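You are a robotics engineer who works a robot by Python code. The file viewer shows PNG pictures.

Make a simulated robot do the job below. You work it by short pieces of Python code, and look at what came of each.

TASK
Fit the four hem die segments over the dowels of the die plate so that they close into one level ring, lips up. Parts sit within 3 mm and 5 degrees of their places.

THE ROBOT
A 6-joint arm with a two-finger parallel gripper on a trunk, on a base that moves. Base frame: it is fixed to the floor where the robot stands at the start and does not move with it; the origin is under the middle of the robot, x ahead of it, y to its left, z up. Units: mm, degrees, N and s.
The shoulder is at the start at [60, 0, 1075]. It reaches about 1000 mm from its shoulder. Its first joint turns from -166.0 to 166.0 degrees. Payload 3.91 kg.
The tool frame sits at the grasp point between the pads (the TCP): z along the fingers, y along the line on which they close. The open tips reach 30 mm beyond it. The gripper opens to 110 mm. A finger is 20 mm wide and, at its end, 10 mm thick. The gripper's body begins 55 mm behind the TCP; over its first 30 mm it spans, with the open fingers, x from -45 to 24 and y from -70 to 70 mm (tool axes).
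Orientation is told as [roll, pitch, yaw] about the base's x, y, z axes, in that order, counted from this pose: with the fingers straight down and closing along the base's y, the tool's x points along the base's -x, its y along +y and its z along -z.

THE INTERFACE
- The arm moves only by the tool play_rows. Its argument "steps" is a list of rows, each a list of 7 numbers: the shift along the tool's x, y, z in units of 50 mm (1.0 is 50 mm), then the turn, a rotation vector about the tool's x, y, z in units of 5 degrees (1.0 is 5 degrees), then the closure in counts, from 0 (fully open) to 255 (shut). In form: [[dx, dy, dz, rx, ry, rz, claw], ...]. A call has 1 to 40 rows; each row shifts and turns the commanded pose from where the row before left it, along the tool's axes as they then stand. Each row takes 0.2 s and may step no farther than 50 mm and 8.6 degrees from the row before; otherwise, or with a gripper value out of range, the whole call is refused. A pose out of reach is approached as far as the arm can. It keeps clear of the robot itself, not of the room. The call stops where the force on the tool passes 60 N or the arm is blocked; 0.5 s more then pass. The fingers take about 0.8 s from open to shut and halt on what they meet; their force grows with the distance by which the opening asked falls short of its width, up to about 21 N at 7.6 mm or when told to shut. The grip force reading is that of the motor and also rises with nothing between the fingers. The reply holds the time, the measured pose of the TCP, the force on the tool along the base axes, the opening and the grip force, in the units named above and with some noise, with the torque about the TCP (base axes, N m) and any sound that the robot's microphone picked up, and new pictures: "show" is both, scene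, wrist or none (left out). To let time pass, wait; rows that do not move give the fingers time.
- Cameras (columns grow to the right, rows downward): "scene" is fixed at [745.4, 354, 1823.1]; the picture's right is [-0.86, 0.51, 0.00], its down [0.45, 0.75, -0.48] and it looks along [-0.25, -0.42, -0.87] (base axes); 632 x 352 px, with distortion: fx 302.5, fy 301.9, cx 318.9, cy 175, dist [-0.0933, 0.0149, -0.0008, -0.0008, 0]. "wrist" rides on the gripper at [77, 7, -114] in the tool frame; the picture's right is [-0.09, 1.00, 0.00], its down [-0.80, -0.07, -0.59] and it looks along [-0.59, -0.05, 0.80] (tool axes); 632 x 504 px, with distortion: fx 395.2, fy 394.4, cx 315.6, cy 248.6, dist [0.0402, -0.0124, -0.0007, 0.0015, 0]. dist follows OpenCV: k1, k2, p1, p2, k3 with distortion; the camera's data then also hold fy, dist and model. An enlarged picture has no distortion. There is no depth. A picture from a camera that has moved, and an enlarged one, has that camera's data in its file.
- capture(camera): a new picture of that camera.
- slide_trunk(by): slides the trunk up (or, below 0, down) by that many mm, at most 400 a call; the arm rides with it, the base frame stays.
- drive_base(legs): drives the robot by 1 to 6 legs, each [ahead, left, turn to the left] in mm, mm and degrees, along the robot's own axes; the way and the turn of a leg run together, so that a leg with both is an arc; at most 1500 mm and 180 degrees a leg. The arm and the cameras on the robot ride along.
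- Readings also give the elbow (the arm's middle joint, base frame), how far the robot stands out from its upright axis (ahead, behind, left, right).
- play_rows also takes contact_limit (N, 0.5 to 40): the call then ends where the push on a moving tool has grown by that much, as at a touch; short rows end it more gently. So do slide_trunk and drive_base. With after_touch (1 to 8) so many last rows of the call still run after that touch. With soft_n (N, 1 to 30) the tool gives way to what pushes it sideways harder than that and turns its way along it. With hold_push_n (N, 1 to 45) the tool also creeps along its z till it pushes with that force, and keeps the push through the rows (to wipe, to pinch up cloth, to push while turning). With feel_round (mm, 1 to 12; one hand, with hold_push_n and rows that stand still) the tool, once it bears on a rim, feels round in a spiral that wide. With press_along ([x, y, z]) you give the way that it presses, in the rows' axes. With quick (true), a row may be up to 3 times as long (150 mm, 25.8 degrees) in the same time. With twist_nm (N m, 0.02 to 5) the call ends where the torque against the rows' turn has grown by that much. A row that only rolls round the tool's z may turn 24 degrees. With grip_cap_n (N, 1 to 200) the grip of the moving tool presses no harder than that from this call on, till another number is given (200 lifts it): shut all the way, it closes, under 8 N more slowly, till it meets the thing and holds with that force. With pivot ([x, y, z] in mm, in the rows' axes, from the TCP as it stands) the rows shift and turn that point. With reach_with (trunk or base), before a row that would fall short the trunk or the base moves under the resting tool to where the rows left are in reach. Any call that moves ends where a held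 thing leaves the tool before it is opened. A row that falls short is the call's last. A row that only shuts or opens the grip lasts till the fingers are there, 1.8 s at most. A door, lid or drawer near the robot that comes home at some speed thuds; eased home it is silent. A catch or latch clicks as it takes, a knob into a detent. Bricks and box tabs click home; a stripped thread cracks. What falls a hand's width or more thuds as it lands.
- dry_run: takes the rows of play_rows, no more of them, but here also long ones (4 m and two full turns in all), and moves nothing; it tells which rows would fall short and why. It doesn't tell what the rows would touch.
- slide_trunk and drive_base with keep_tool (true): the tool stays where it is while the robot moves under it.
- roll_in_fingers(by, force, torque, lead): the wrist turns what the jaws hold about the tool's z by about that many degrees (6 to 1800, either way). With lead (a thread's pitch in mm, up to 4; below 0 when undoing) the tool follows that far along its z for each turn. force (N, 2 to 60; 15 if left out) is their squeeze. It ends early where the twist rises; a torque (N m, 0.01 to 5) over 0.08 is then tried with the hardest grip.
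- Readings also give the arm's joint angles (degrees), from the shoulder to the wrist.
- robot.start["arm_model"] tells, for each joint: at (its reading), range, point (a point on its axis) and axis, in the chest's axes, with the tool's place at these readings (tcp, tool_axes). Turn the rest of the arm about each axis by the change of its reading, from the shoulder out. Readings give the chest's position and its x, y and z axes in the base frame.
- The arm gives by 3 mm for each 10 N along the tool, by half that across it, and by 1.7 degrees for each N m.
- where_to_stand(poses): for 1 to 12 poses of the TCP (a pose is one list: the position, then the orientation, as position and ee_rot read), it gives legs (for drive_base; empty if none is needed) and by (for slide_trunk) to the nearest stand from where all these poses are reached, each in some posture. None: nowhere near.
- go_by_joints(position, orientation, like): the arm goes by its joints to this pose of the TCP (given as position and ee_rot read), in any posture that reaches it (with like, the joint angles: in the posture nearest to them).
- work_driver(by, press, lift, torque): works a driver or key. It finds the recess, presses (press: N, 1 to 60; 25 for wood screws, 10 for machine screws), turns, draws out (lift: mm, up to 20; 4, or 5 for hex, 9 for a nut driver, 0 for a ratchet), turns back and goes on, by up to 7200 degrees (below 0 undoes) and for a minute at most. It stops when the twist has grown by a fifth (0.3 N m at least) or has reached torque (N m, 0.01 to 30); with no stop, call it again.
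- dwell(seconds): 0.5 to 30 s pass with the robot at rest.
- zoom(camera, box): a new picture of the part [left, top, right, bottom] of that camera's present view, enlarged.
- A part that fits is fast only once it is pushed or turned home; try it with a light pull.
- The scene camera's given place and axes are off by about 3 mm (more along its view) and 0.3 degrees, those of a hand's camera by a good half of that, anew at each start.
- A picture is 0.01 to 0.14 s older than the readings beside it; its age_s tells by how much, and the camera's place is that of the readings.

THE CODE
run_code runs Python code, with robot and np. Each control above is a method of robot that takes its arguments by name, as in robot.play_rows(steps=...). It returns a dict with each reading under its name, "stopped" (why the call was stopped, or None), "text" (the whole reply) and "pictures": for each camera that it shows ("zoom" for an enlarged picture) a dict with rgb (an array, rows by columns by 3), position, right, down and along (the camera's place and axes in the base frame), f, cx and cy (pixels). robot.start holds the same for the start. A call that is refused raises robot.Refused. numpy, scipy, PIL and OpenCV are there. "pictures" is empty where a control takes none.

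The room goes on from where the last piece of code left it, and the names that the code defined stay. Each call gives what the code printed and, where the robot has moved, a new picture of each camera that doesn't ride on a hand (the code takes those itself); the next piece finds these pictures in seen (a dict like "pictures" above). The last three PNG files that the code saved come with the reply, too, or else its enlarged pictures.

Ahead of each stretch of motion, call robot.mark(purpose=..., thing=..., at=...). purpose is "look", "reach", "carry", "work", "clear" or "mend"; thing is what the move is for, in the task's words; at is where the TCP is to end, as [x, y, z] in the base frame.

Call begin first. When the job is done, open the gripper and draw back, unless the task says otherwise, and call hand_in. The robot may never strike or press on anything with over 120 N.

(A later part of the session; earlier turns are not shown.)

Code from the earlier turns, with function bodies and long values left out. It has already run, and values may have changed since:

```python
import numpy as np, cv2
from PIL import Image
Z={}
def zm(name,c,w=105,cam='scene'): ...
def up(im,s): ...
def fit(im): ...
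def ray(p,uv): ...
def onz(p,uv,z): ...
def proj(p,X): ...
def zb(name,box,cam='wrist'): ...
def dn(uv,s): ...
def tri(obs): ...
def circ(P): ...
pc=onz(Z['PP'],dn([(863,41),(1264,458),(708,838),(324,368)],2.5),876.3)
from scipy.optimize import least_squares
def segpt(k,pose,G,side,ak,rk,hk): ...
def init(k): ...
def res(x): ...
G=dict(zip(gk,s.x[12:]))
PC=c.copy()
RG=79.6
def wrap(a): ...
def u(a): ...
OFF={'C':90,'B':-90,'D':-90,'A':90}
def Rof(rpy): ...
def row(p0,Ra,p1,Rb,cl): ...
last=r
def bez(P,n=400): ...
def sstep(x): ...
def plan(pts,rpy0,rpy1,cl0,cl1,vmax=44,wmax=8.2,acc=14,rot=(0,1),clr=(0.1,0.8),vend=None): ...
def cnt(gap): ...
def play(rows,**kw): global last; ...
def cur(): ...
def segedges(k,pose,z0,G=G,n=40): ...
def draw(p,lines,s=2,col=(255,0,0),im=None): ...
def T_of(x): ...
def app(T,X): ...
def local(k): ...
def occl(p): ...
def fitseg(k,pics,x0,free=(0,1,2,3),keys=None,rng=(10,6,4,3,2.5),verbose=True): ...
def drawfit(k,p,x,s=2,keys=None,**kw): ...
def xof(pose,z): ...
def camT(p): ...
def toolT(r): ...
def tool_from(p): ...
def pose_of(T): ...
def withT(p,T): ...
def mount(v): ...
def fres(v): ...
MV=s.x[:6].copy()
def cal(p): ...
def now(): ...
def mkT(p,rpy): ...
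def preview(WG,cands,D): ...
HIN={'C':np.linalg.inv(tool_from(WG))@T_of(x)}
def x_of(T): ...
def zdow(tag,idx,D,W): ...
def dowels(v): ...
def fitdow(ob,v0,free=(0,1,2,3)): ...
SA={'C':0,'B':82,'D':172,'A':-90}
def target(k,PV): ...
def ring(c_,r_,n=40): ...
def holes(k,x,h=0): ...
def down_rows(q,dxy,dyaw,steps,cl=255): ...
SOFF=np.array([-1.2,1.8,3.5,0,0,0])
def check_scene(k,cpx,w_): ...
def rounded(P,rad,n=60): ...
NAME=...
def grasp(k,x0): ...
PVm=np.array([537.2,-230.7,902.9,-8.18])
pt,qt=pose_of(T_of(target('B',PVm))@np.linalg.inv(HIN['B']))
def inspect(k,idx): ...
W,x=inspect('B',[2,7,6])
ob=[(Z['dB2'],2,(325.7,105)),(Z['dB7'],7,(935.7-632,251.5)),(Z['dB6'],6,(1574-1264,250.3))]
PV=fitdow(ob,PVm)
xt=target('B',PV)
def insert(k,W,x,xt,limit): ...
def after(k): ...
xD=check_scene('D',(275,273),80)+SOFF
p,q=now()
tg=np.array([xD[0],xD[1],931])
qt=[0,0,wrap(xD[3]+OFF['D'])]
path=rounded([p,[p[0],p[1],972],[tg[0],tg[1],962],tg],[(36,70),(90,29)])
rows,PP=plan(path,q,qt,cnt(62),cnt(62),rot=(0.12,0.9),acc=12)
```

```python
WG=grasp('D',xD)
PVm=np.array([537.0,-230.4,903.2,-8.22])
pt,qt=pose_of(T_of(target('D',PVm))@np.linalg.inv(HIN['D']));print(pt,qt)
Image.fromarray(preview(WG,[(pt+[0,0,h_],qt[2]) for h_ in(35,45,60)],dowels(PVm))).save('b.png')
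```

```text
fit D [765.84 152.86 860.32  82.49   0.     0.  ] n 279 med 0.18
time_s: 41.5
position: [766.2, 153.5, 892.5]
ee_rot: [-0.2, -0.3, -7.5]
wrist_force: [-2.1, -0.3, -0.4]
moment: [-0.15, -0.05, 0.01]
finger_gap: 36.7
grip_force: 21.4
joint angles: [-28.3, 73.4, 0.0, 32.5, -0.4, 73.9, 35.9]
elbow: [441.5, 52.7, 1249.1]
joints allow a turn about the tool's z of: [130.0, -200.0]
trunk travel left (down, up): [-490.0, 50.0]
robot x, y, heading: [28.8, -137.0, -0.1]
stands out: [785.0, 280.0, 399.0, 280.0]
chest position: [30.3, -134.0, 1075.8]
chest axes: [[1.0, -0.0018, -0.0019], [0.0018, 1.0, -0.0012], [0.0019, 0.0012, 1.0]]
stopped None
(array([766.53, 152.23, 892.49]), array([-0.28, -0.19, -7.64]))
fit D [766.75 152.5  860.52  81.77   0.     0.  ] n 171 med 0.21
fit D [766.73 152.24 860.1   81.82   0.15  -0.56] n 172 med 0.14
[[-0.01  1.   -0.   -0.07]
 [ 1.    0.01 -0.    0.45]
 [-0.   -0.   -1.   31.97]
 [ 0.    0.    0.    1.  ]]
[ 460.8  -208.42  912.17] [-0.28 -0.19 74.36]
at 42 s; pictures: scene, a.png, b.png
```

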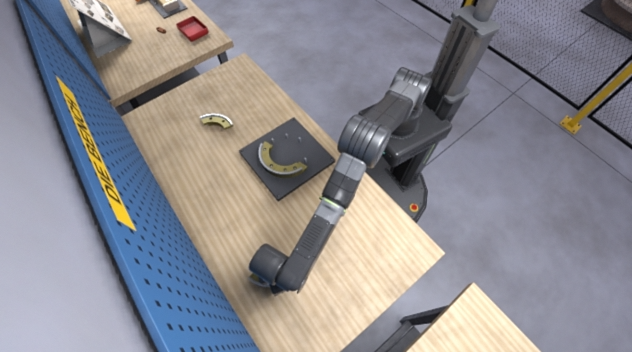

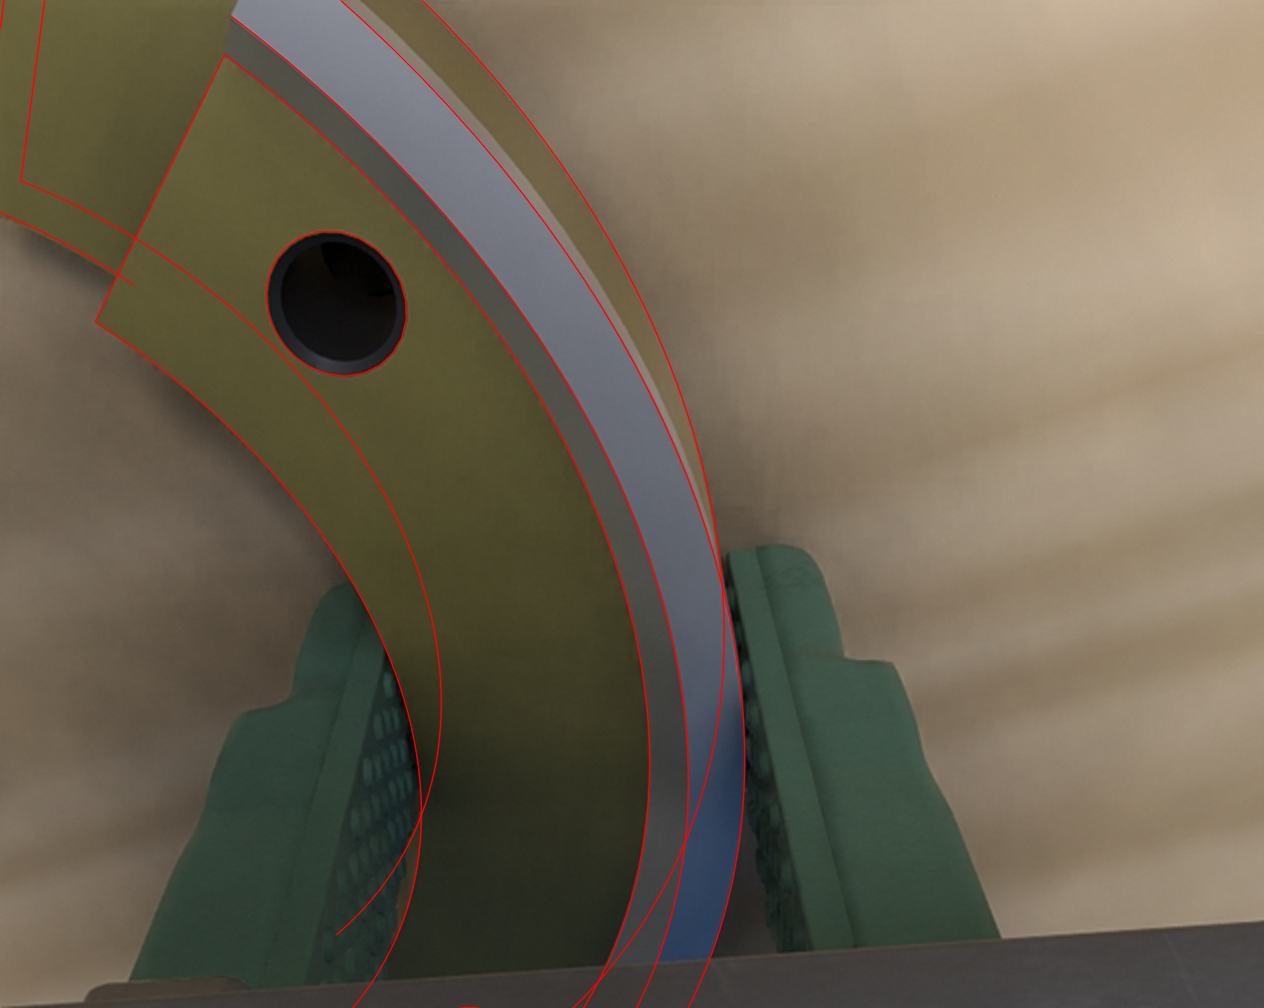

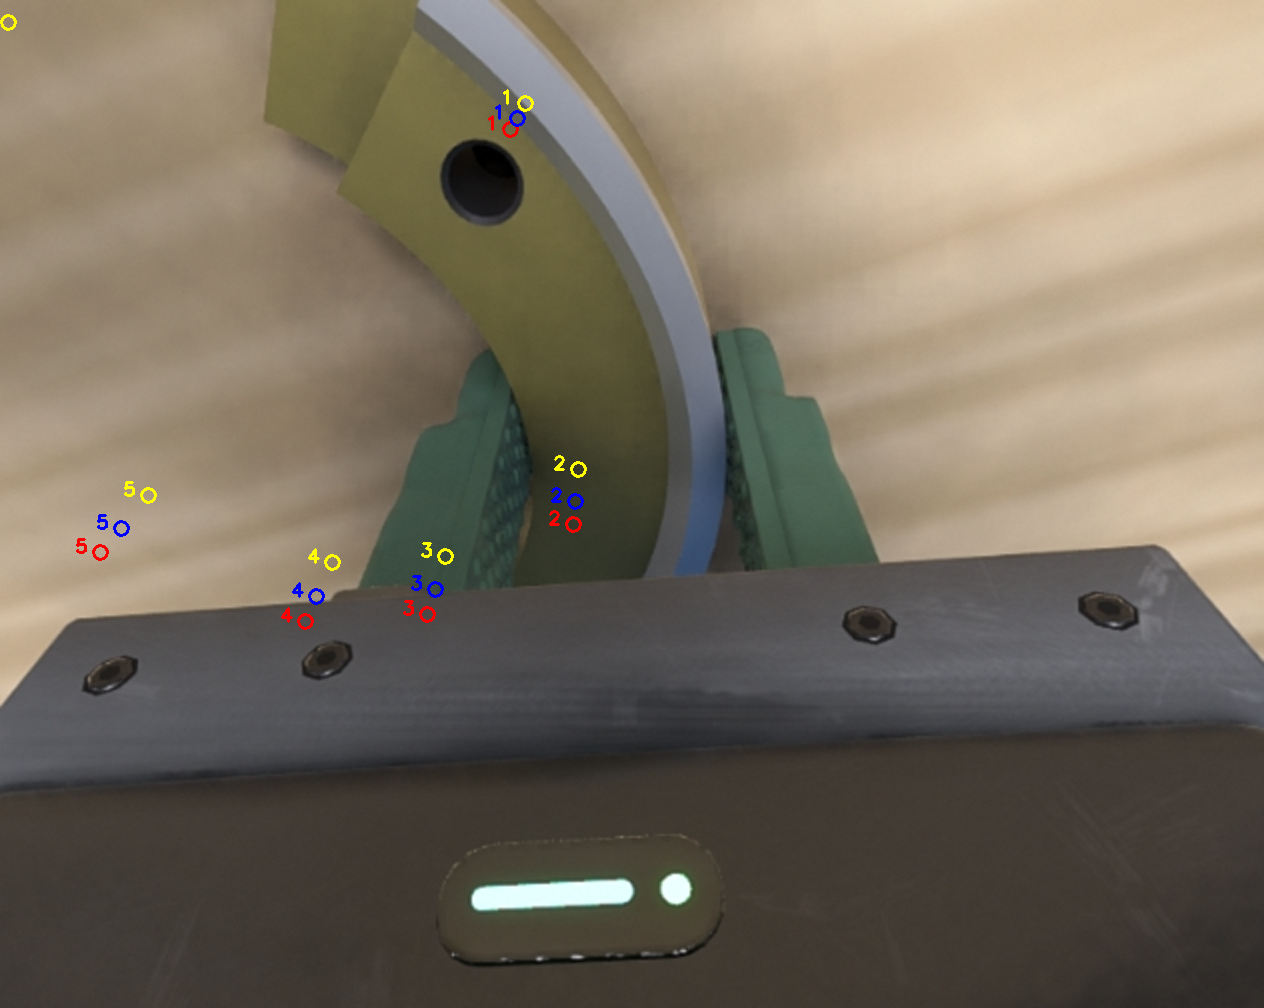

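```python
p,q=now();tg=pt+[0,0,50]
path=rounded([p,[p[0],p[1],965],[tg[0],tg[1],980],tg],[(50,90),(70,16)])
rows,PP=plan(path,q,qt,255,255,rot=(0.06,0.97),acc=10,vmax=40);print(PP[:,[0,1,2,5]]);print(robot.dry_run(steps=rows)['text'])
robot.mark(purpose='carry',thing=NAME['D']+' onto its dowels',at=[float(v) for v in pt])
play(rows,show='wrist');print(now())
W,x=inspect('D',[5,4])
a=zm('sD',(290,150),90)
Image.fromarray(drawfit('D',a,x-SOFF,3)).save('c.png')
```

```text
[[ 766.53  152.23  892.49   -7.64]
 [ 766.53  152.23  897.84   -7.64]
 [ 766.53  152.23  912.19   -7.64]
 [ 763.65  148.84  934.9    -6.25]
 [ 748.35  130.79  956.17   -1.85]
 [ 724.72  102.91  965.89    4.  ]
 [ 700.19   73.97  968.25   10.46]
 [ 675.61   44.98  969.46   17.38]
 [ 651.03   15.99  970.67   24.62]
 [ 626.46  -13.    971.87   32.04]
 [ 601.88  -42.    973.08   39.48]
 [ 577.3   -70.99  974.28   46.79]
 [ 552.73  -99.98  975.49   53.85]
 [ 528.15 -128.97  976.7    60.49]
 [ 503.66 -157.86  977.88   66.55]
 [ 483.06 -182.16  977.48   71.12]
 [ 468.49 -199.35  974.09   74.04]
 [ 461.2  -207.95  966.84   74.36]
 [ 460.8  -208.42  962.17   74.36]]
every row is in reach
time_s: 46.0
position: [461.8, -209.1, 961.6]
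ee_rot: [-0.1, -0.3, 74.2]
wrist_force: [-0.5, 0.5, -10.6]
moment: [0.01, 0.13, -0.03]
finger_gap: 36.7
grip_force: 21.2
joint angles: [1.3, 30.2, 0.0, 108.7, 0.3, 40.9, -75.7]
elbow: [260.0, -136.8, 1472.3]
joints allow a turn about the tool's z of: [250.0, -90.0]
trunk travel left (down, up): [-490.0, 50.0]
robot x, y, heading: [28.8, -137.0, -0.1]
stands out: [492.0, 280.0, 280.0, 280.0]
chest position: [31.3, -134.4, 1074.1]
chest axes: [[1.0, -0.0019, -0.0014], [0.0019, 1.0, 0.0002], [0.0014, -0.0002, 1.0]]
stopped None
(array([ 461.91, -208.76,  961.83]), array([-0.13, -0.09, 74.15]))
expected [ 461.58 -208.54  929.86  163.56    0.17   -0.06]
fit D [ 461.62 -208.47  929.63  163.5     0.17   -0.06] n 167 med 0.21
fit D [ 461.61 -208.65  929.46  163.46    0.17   -0.49] n 168 med 0.17
5 [[314.63 251.88]]
4 [[314.51 252.2 ]]
sD {'f': 2096.6, 'cx': 517.8, 'cy': 350.4} (351, 632, 3)
at 46 s; pictures: scene, a.png, b.png, c.png
```

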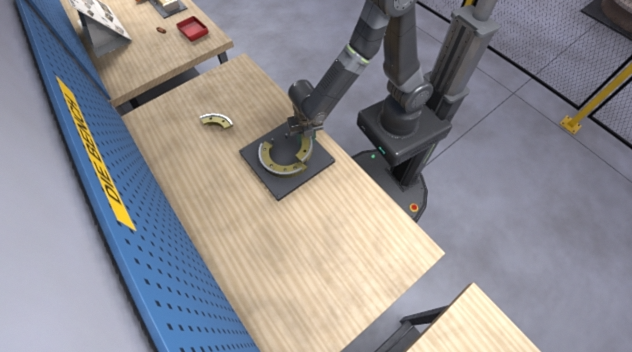

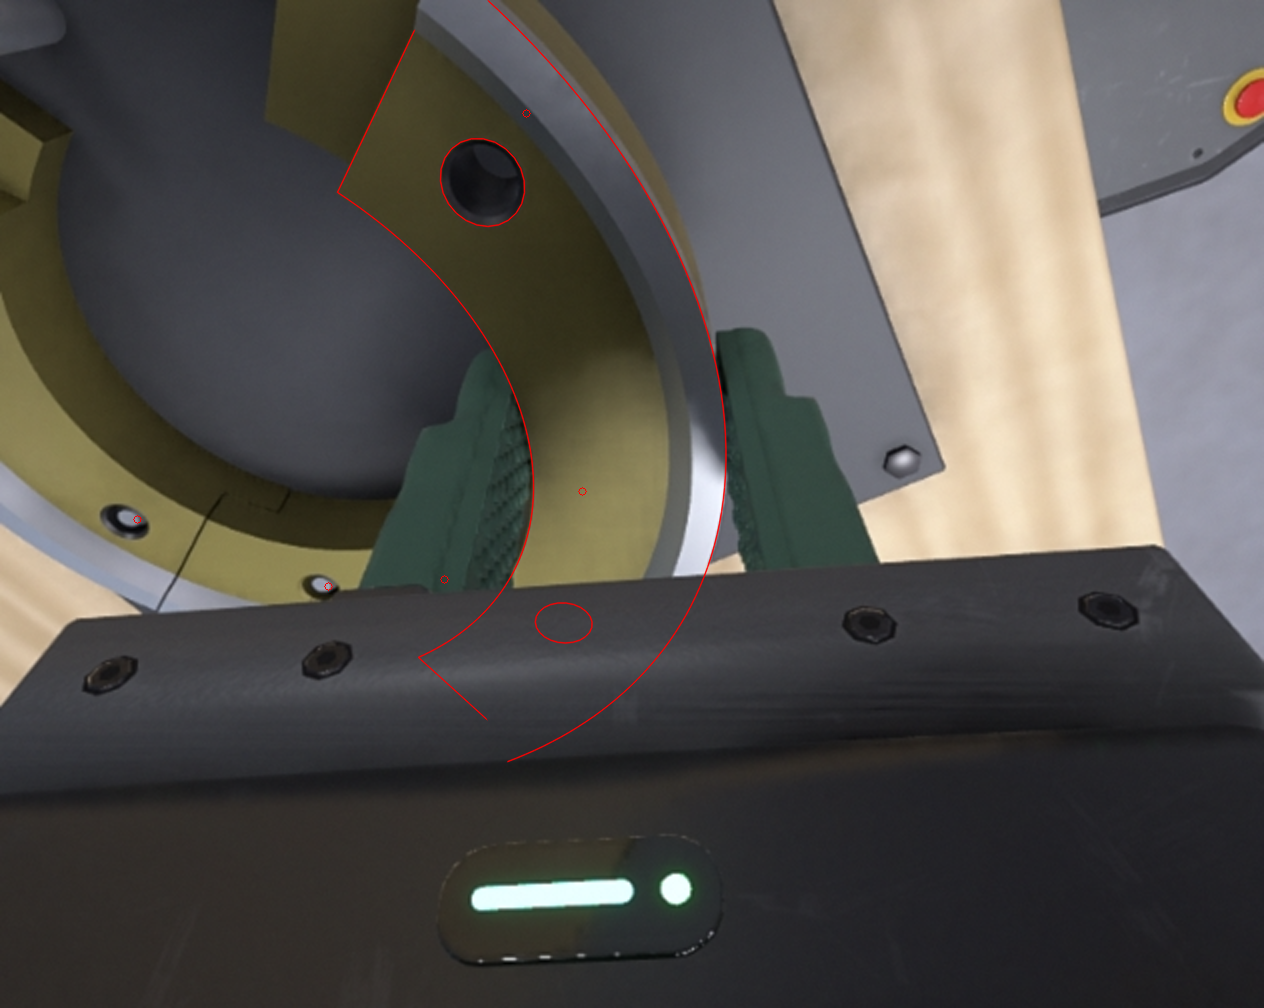

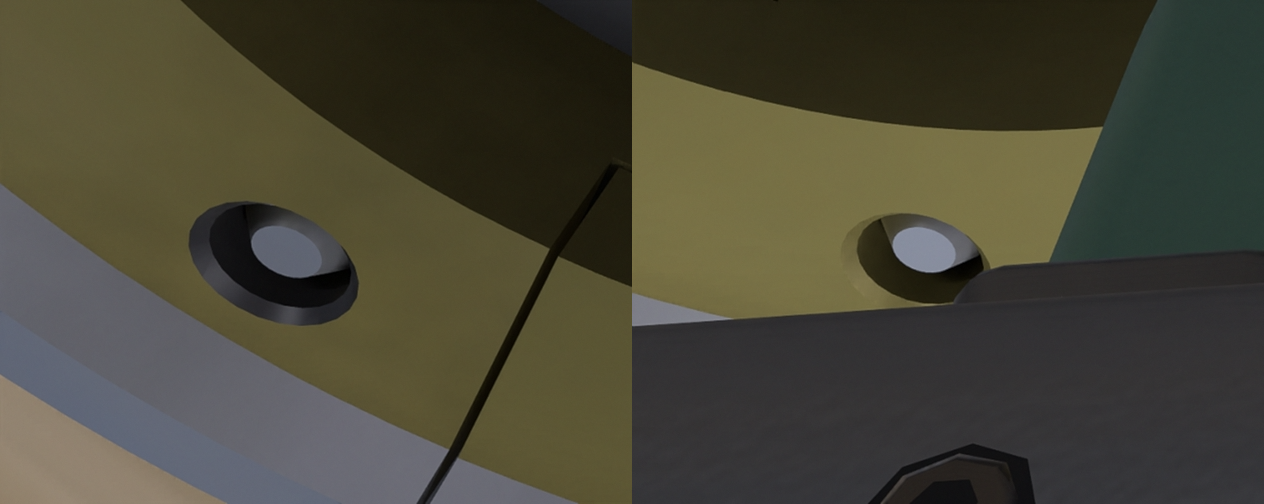

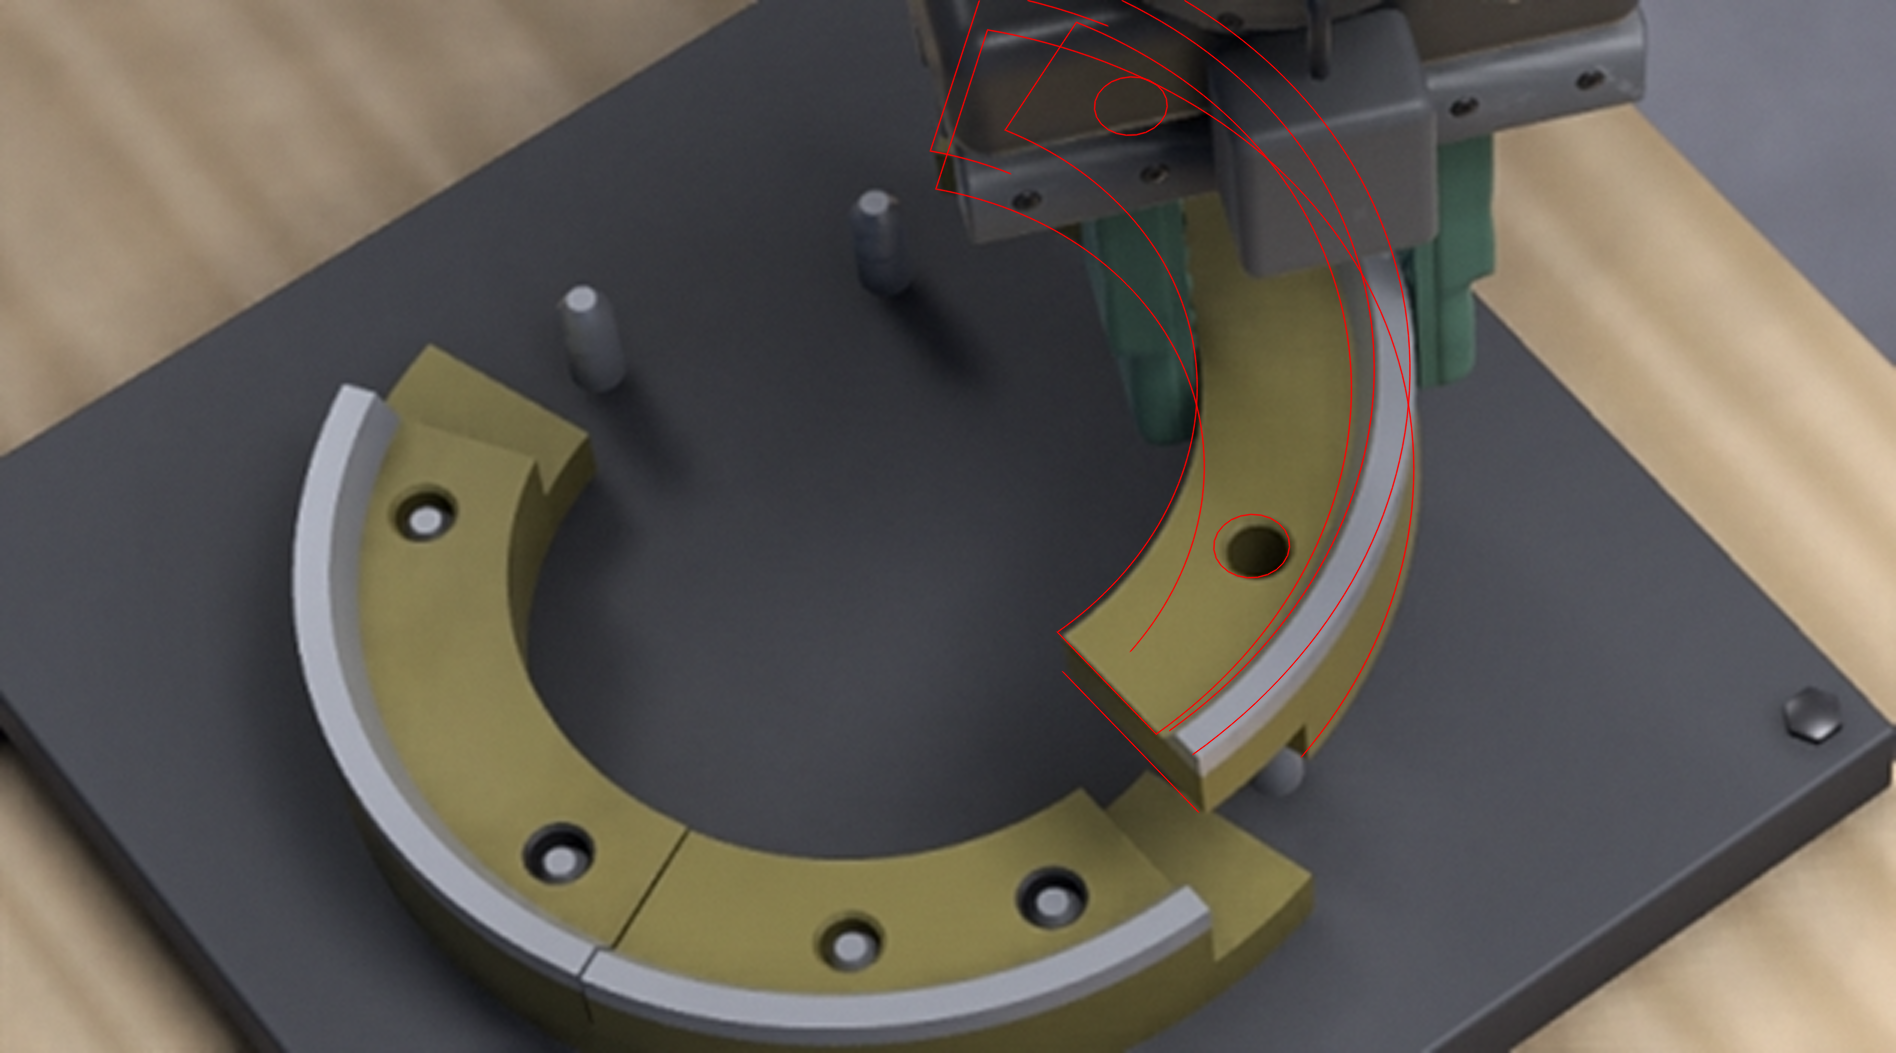

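```python
PVs=np.array([*PC,899.3,-8.17])
def plateT(v): return T_of([v[0],v[1],v[2],v[3],0,0])
def toL(X): return app(np.linalg.inv(plateT(PVs)),np.array(X,float))
xCs=fitseg('C',[Z['chk']],target('C',PVs),free=(0,1,3),rng=(4,3,2));print(target('C',PVs))
def cpt(r_,a_,h_): return app(T_of(xCs),np.array([*(r_*u(a_)-[RG,0]),h_]))
def fitplate(ob,v0):
    f=lambda v:np.concatenate([(proj(cal(p_),app(plateT(v),toL(X)))[0]-uv)*395/p_['f']*w_ for p_,X,uv,w_ in ob])
    s=least_squares(f,v0);print('plate',s.x,s.fun);return s.x
Ds=dowels(PVs)
bolt=onz(Z['P'],dn((1425,493),2.5),879.3)[0]
ob=[(Z['dD5'],Ds[5],(286.5,251.3),2),(Z['dD4'],Ds[4],(924-632,249.3),2),(W,pc[1],dn((944,467),2),1),(W,bolt,dn((903,463),2),1),
(W,cpt(62,-29-G['t'],G['h1']),dn((42,143),2),1),(W,cpt(62,-29-G['t'],0),dn((72,130),2),1),(W,cpt(62,-29-G['s'],G['h1']),dn((26,202),2),1)]
PV=fitplate(ob,PVm)
xt=target('D',PV);print('wrist',xt,xt-x)
xs=fitseg('D',[Z['sD']],np.r_[(x-SOFF)[:2],x[2]-(PV[2]-899.3),x[3:]],free=(0,1,3),keys=['it','lt','ot','e0','h0','u0'],rng=(6,4,3,2))
print('scene',target('D',PVs)-xs)
```

```text
fit C [ 616.96 -244.69  876.3    -8.06    0.      0.  ] n 322 med 0.16
[ 617.22 -243.45  876.3    -8.17    0.      0.  ]
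plate [ 540.   -231.35  902.72   -7.65] [ 0.59  1.2  -0.72  0.41 -0.76  0.55  0.04 -1.32  0.07 -0.77 -0.4   0.09  1.02 -1.23]
wrist [ 463.35 -209.88  879.72  164.35    0.      0.  ] [  1.73  -1.41 -49.91   0.85  -0.17   0.06]
fit D [ 462.5  -209.53  926.21  163.76    0.17   -0.06] n 125 med 0.17
scene [ -0.52  -0.43 -49.91   0.07  -0.17   0.06]
at 46 s; pictures: none, as the robot has not moved
```

```python
DH=21.5
def target(k,PV): return np.array([*(PV[:2]+RG*u(PV[3]+SA[k])),PV[2]-DH,PV[3]+SA[k],0,0])
xCs=fitseg('C',[Z['chk']],target('C',PVs),free=(0,1,3),rng=(4,3,2));print(target('C',PVs))
xBs=fitseg('B',[Z['chk']],target('B',PVs),free=(0,1,3),keys=['it','lt','ot','e0','h0','h1'],rng=(4,3,2));print(target('B',PVs))
pc=onz(Z['PP'],dn([(863,41),(1264,458),(708,838),(324,368)],2.5),877.4);print(pc,pc.mean(0))
bolts=onz(Z['PP'],dn([(857,63),(1226,448),(711,802),(358,365)],2.5),880.6);print(bolts,bolts.mean(0),toL(bolts))
a=zb('pD1',[400,180,500,260]);b=zb('pD2',[0,0,150,120]);c_=zb('pD3',[0,0,260,310])
Image.fromarray(np.hstack([up(a['rgb'],1.5),up(b['rgb'],1.5)])).save('a.png')
xCw=fitseg('C',[cal(c_)],target('C',PVm)+[2,0,0,0,0,0],keys=['it','ib','lb','e1','h1','t0','ti0'],rng=(6,4,3,2));print(target('C',PVm))
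Image.fromarray(drawfit('C',cal(c_),xCw)).save('b.png')
```

```text
fit C [ 617.16 -243.73  877.8    -8.07    0.      0.  ] n 322 med 0.15
[ 617.22 -243.45  877.8    -8.17    0.      0.  ]
fit B [ 560.63 -155.56  877.8    73.79    0.      0.  ] n 248 med 0.26
[ 560.6  -155.68  877.8    73.83    0.      0.  ]
[[ 428.16 -377.21  877.4 ]
 [ 393.69 -121.12  877.4 ]
 [ 646.93  -87.71  877.4 ]
 [ 684.24 -341.17  877.4 ]] [ 538.25 -231.8   877.4 ]
[[ 436.84 -365.84  880.6 ]
 [ 404.89 -130.64  880.6 ]
 [ 640.    -98.17  880.6 ]
 [ 672.63 -333.41  880.6 ]] [ 538.59 -232.01  880.6 ] [[ -81.55 -146.78  -18.7 ]
 [-146.61   81.49  -18.7 ]
 [  81.5   147.04  -18.7 ]
 [ 147.23  -81.18  -18.7 ]]
fit C [ 616.48 -242.82  882.79   -7.6     0.      0.  ] n 197 med 0.23
[ 615.78 -241.78  881.7    -8.22    0.      0.  ]
at 46 s; pictures: a.png, b.png
```

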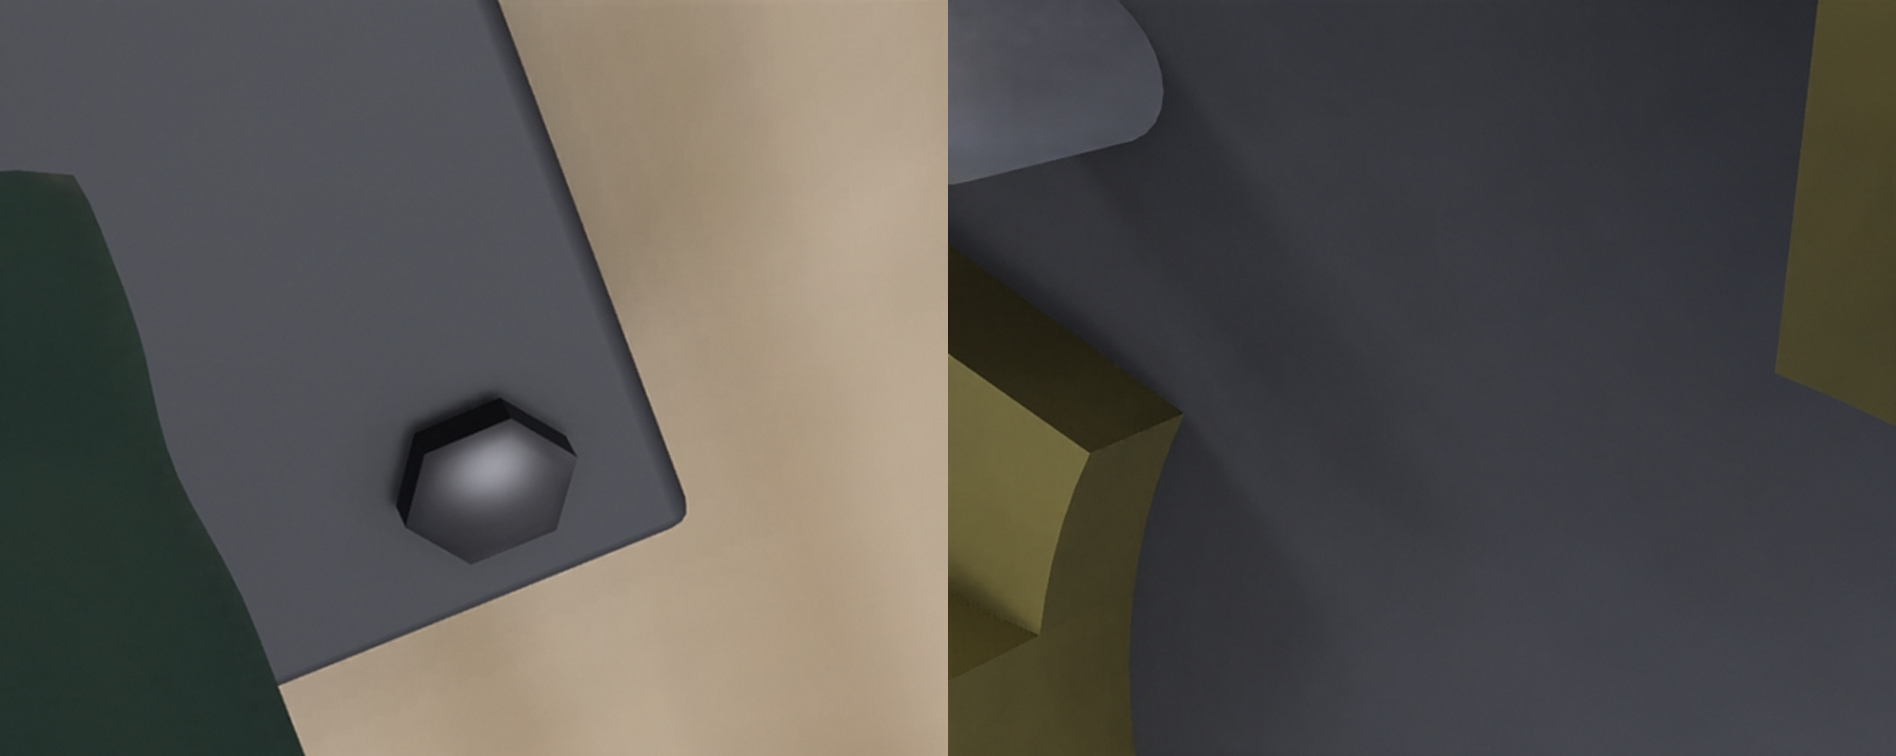

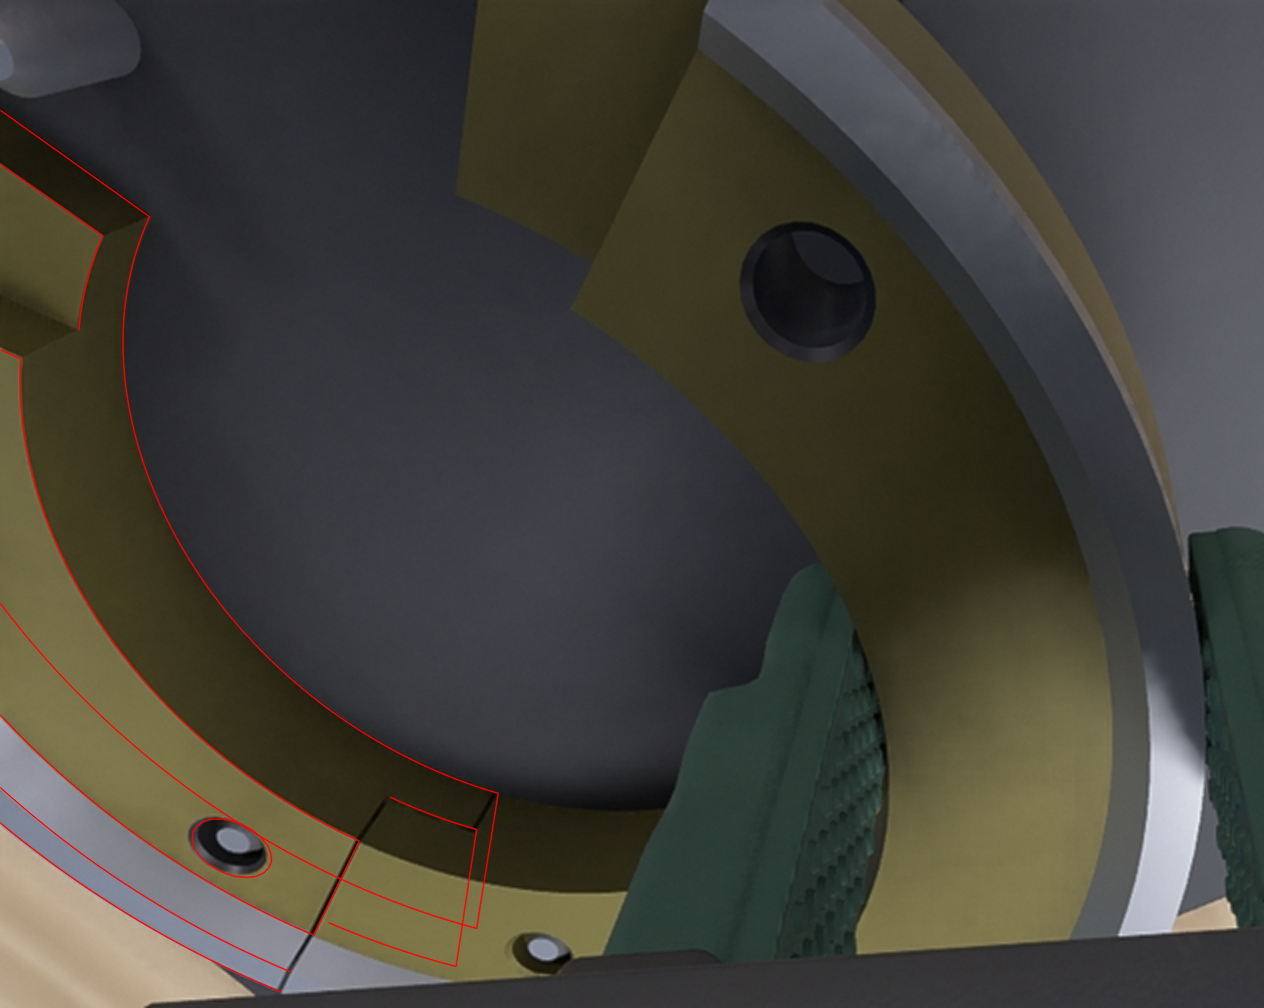

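```python
bolt=app(plateT(PVs),np.array([-146.9,81.4,-18.7]))
ob=[(Z['dD5'],Ds[5],(286.5,251.3),2),(Z['dD4'],Ds[4],(924-632,249.3),2),(Z['pD1'],bolt,dn((491,492),1.5),2),
(Z['pD2'],cpt(62,-29-G['t'],G['h1']),dn((1090-948,453),1.5),1),(Z['pD2'],cpt(62,-29-G['t'],0),dn((1184-948,413),1.5),1),(Z['pD2'],cpt(62,-29-G['s'],G['h1']),dn((1039-948,635),1.5),1)]
PV=fitplate(ob,PVm)
xt=target('D',PV);print('wrist',xt,xt-x)
xs=fitseg('D',[Z['sD']],np.r_[xs[:2],x[2]-(PV[2]-899.3),x[3:]],free=(0,1,3),keys=['it','lt','ot','e0','h0','u0'],rng=(4,3,2))
print('scene',target('D',PVs)-xs)
# with free tilt of the plate as seen by the camera
f=lambda v:np.concatenate([(proj(cal(p_),app(T_of(v),toL(X)))[0]-uv)*395/p_['f']*w_ for p_,X,uv,w_ in ob])
s=least_squares(f,np.r_[PV,0,0]);print(s.x,s.fun)
Tp=T_of(s.x);print('holes in plate frame',app(np.linalg.inv(Tp),holes('D',x,0)),toL(Ds[[2,1]]))
print('scene holes',toL(holes('D',xs,0)));print('4dof',app(np.linalg.inv(plateT(PV)),holes('D',x,0)))
```

```text
plate [ 539.16 -231.65  902.87   -7.92] [ 0.69 -0.82 -0.34 -0.77  0.55  0.7  -0.5   0.34 -1.08  0.83  0.11  0.25]
wrist [ 462.62 -209.81  881.37  164.08    0.      0.  ] [  0.99  -1.34 -48.25   0.58  -0.17   0.06]
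fit D [ 462.44 -209.61  926.05  163.74    0.17   -0.06] n 126 med 0.17
scene [ -0.46  -0.35 -48.25   0.09  -0.17   0.06]
[ 538.44 -231.57  903.11   -8.18   -0.6    -0.05] [-0.02  0.05  0.04 -0.04 -0.    0.04  0.17 -0.23 -0.61  0.34  0.4  -0.19]
holes in plate frame [[-55.13  55.89  26.93]
 [-68.7  -37.01  27.3 ]] [[-55.15  55.15   0.  ]
 [-68.22 -37.82   0.  ]]
scene holes [[-54.68  55.53  26.62]
 [-67.88 -37.41  26.8 ]]
4dof [[-55.88  56.1   26.62]
 [-69.88 -36.73  26.8 ]]
at 46 s; pictures: none, as the robot has not moved
```

```python
s=least_squares(lambda v:np.r_[fres(v)/0.8,v[:3]/2,(v[3]+0.32)/0.01,(v[4]-0.19)/0.05,v[5]/0.2,(v[6]-1.1)/0.2,(v[7]-10)/0.5,(v[8]-30)/0.4],np.r_[MV,1.1,10,30]);print(s.x,fres(s.x))
MVold=MV.copy();MV=s.x[:6].copy()
x=fitseg('D',[cal(Z['hD'])],x,rng=(6,4,3,2.5));fitseg('D',[cal(Z['hD'])],x,free=range(6),rng=(4,3,2.5))
PV=fitplate(ob,PVm);xt=target('D',PV);print('wrist',xt,xt-x)
xs=fitseg('D',[Z['sD']],np.r_[xs[:2],x[2]-(PV[2]-899.3),x[3:]],free=(0,1,3),keys=['it','lt','ot','e0','h0','u0'],rng=(4,3,2))
print('scene',target('D',PVs)-xs)
```

```text
[ 0.37  0.83 -1.76 -0.32  0.19 -0.17  1.07  9.87 30.07] [ 0.1  -1.6  -0.07  2.3   0.57  1.48 -0.71 -2.41 -0.04 -0.29 -0.06  0.6   0.32  0.54  0.15  0.72]
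fit D [ 461.96 -208.46  929.1   163.85    0.17   -0.06] n 167 med 0.2
fit D [ 461.67 -208.63  929.39  163.74    0.75   -0.33] n 168 med 0.17
plate [ 538.29 -231.06  902.28   -7.94] [ 0.05  0.02  0.16 -0.13 -0.02  0.15  0.09 -0.2  -0.7   0.31  0.32 -0.16]
wrist [ 461.75 -209.19  880.78  164.06    0.      0.  ] [ -0.21  -0.73 -48.32   0.21  -0.17   0.06]
fit D [ 462.46 -209.58  926.12  163.75    0.17   -0.06] n 126 med 0.17
scene [ -0.48  -0.39 -48.32   0.08  -0.17   0.06]
at 46 s; pictures: none, as the robot has not moved
```

```python
x=fitseg('D',[cal(Z['hD'])],np.r_[x[:4],0.55,-0.12],rng=(4,3,2.5))
xt=target('D',PV)+[-0.1,0.1,0,-0.05,0,0];print(xt-x)
insert('D',W,x,xt,14)
```

```text
fit D [ 461.78 -208.52  929.32  163.79    0.55   -0.12] n 167 med 0.17
[ -0.13  -0.57 -48.54   0.22  -0.55   0.12]
[ 461.91 -208.76  961.83] [-0.13 -0.09 74.15] -> [ 461.47 -209.4   913.29] [-0.62 -0.35 74.36]
time_s: 49.8
position: [461.1, -207.2, 912.9]
ee_rot: [-0.8, -0.6, 74.5]
wrist_force: [-0.4, -3.1, -10.7]
moment: [0.01, 0.11, -0.04]
finger_gap: 36.7
grip_force: 20.5
joint angles: [1.4, 36.7, 0.0, 110.6, 0.7, 31.6, -76.6]
elbow: [304.4, -140.6, 1450.0]
joints allow a turn about the tool's z of: [250.0, -90.0]
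trunk travel left (down, up): [-490.0, 50.0]
robot x, y, heading: [28.8, -137.0, -0.1]
stands out: [491.0, 280.0, 280.0, 280.0]
chest position: [31.3, -134.7, 1073.9]
chest axes: [[1.0, -0.0017, -0.0015], [0.0017, 1.0, 0.0004], [0.0015, -0.0005, 1.0]]
stopped in row 16: the force on the tool changed by as much as was asked; the commanded pose now lies on the row's line, as far along as the tool got
stopped stopped in row 16: the force on the tool changed by as much as was asked; the commanded pose now lies on the row's line, as far along as the tool got
(array([ 461.69, -208.83,  912.44]), array([-0.84, -0.47, 74.52]))
[ 462.   -208.49  879.94  164.16   -0.23    0.06]
fit D [ 462.01 -208.5   879.96  164.09   -0.23    0.06] n 162 med 0.15
sD {'f': 2096.6, 'cx': 538.7, 'cy': 315.0} (351, 632, 3)
at 50 s; pictures: scene, a.png, b.png
```

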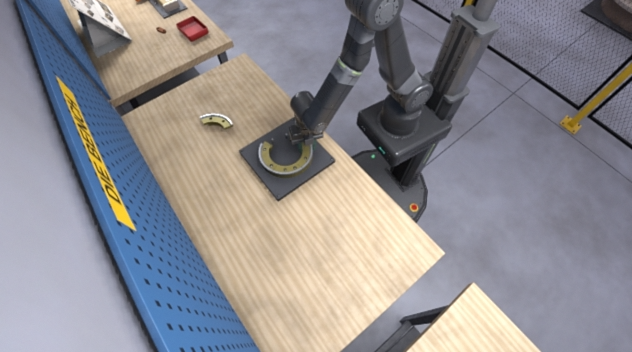

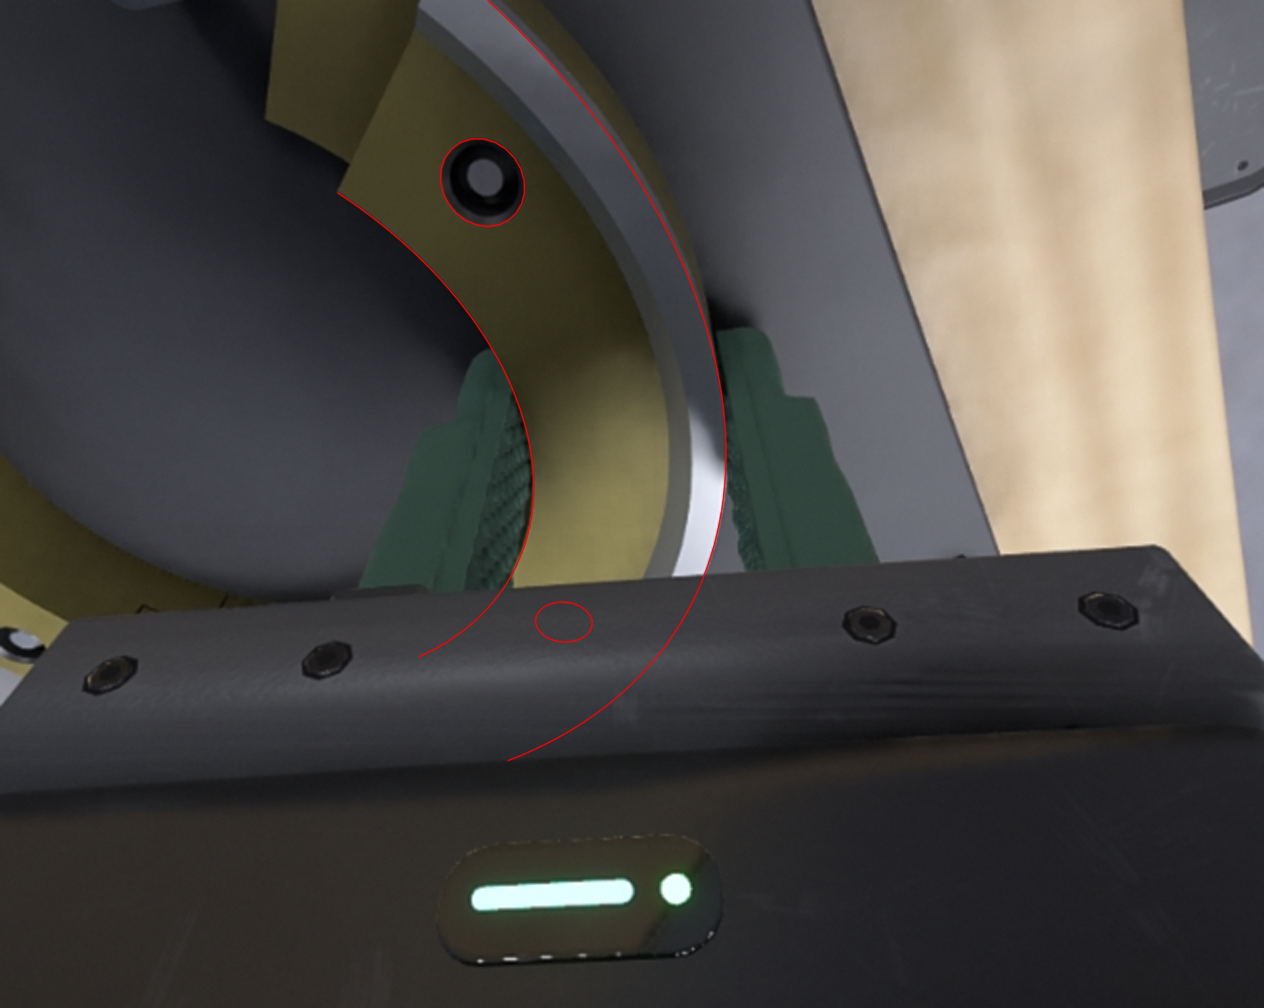

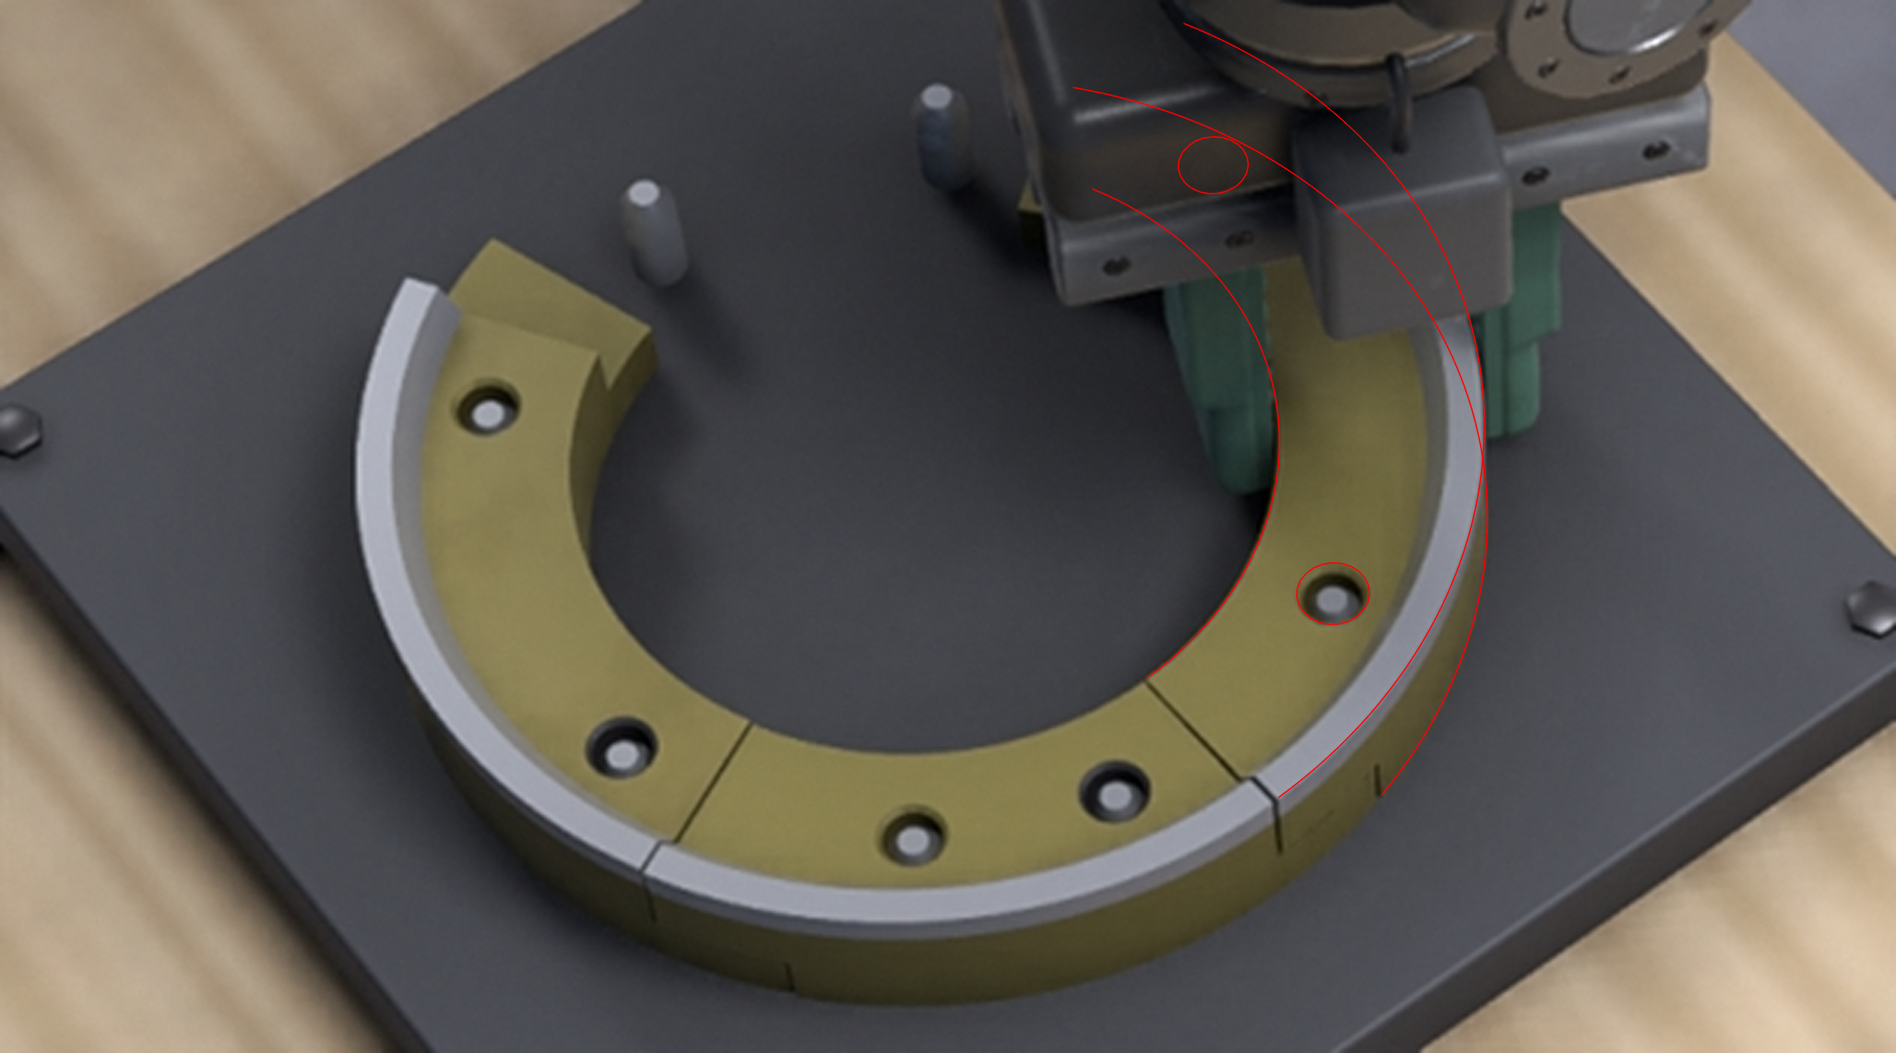

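```python
xA=check_scene('A',(216,121),70)+SOFF
p,q=now();tg=np.array([xA[0],xA[1],931]);qt=[0,0,wrap(xA[3]+OFF['A'])]
path=rounded([p,[p[0],p[1],972],[tg[0],tg[1],962],tg],[(34,60),(90,29)])
rows,PP=plan(path,q,qt,cnt(62),cnt(62),rot=(0.07,0.98),acc=12);print(PP[:,[0,1,2,5]])
print(robot.dry_run(steps=rows)['text'])
robot.mark(purpose='clear',thing=NAME['D'],at=[float(p[0]),float(p[1]),955.0])
play([[0,0,0,0,0,0,cnt(62)]])
if last['finger_gap']>55:
    robot.mark(purpose='reach',thing=NAME['A'],at=[float(tg[0]),float(tg[1]),894.5])
    play(rows,show='wrist');print(now(),tg,qt)
    a=zb('wA',[140,0,520,300])
    Image.fromarray(drawfit('A',cal(a),xA)).save('a.png')
    Image.fromarray(up(zm('chk2',(287,155),90)['rgb'],2.5)).save('b.png')
```

```text
An {'f': 2613.6, 'cx': 1221.0, 'cy': 650.8} (351, 632, 3)
fit A [ 696.95 -527.56  856.3  -135.39    0.      0.  ] n 336 med 0.32
was [ 696.93 -527.22  856.3  -135.39    0.      0.  ]
[[ 461.69 -208.83  912.44   74.52]
 [ 461.69 -208.83  918.89   74.52]
 [ 461.69 -208.83  936.24   74.52]
 [ 467.12 -216.19  959.13   70.68]
 [ 483.51 -238.37  969.46   63.43]
 [ 500.59 -261.5   970.34   55.59]
 [ 516.39 -282.9   969.66   47.76]
 [ 531.36 -303.16  969.02   39.93]
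 [ 545.76 -322.67  968.41   32.1 ]
 [ 559.83 -341.71  967.81   24.26]
 [ 573.71 -360.51  967.21   16.43]
 [ 587.56 -379.27  966.62    8.6 ]
 [ 601.52 -398.17  966.03    0.77]
 [ 615.74 -417.42  965.42   -7.07]
 [ 630.41 -437.28  964.79  -14.9 ]
 [ 645.77 -458.08  964.1   -22.73]
 [ 662.14 -480.25  962.19  -30.56]
 [ 678.32 -502.16  957.41  -37.72]
 [ 690.37 -518.47  948.71  -42.88]
 [ 695.52 -525.44  936.73  -45.39]
 [ 695.75 -525.76  931.    -45.39]]
every row is in reach
time_s: 50.6
position: [463.4, -207.4, 912.5]
ee_rot: [-0.8, -0.6, 74.5]
wrist_force: [0.0, 0.1, 0.1]
mean force: [-0.61, -1.89, -2.44]
moment: [-0.02, 0.01, -0.03]
finger_gap: 61.9
grip_force: 0.1
joint angles: [1.2, 36.9, 0.0, 110.4, 0.7, 31.6, -76.5]
elbow: [306.7, -140.9, 1447.6]
joints allow a turn about the tool's z of: [250.0, -90.0]
trunk travel left (down, up): [-490.0, 50.0]
robot x, y, heading: [28.8, -137.0, -0.1]
stands out: [492.0, 280.0, 280.0, 280.0]
chest position: [30.8, -134.3, 1074.2]
chest axes: [[1.0, -0.0017, -0.0009], [0.0017, 1.0, 0.0001], [0.0009, -0.0001, 1.0]]
stopped None
time_s: 55.7
position: [693.8, -524.1, 931.3]
ee_rot: [0.2, 0.4, -45.3]
wrist_force: [-0.2, -0.7, 0.2]
moment: [-0.02, -0.01, -0.03]
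finger_gap: 61.9
grip_force: 0.1
joint angles: [27.6, 68.2, 0.0, 36.8, 0.4, 75.0, 17.4]
elbow: [427.5, -310.1, 1281.1]
joints allow a turn about the tool's z of: [150.0, -190.0]
trunk travel left (down, up): [-490.0, 50.0]
robot x, y, heading: [28.8, -137.0, -0.1]
stands out: [746.0, 280.0, 280.0, 446.0]
chest position: [31.9, -136.0, 1074.8]
chest axes: [[1.0, -0.0019, -0.0018], [0.0019, 1.0, 0.0013], [0.0018, -0.0013, 1.0]]
stopped None
(array([ 694.36, -525.04,  931.85]), array([  0.26,   0.39, -45.22])) [ 695.75 -525.76  931.  ] [0, 0, np.float64(-45.39285139393118)]
chk2 {'f': 2096.6, 'cx': 538.7, 'cy': 315.0} (351, 632, 3)
at 56 s; pictures: scene, a.png, b.png
```

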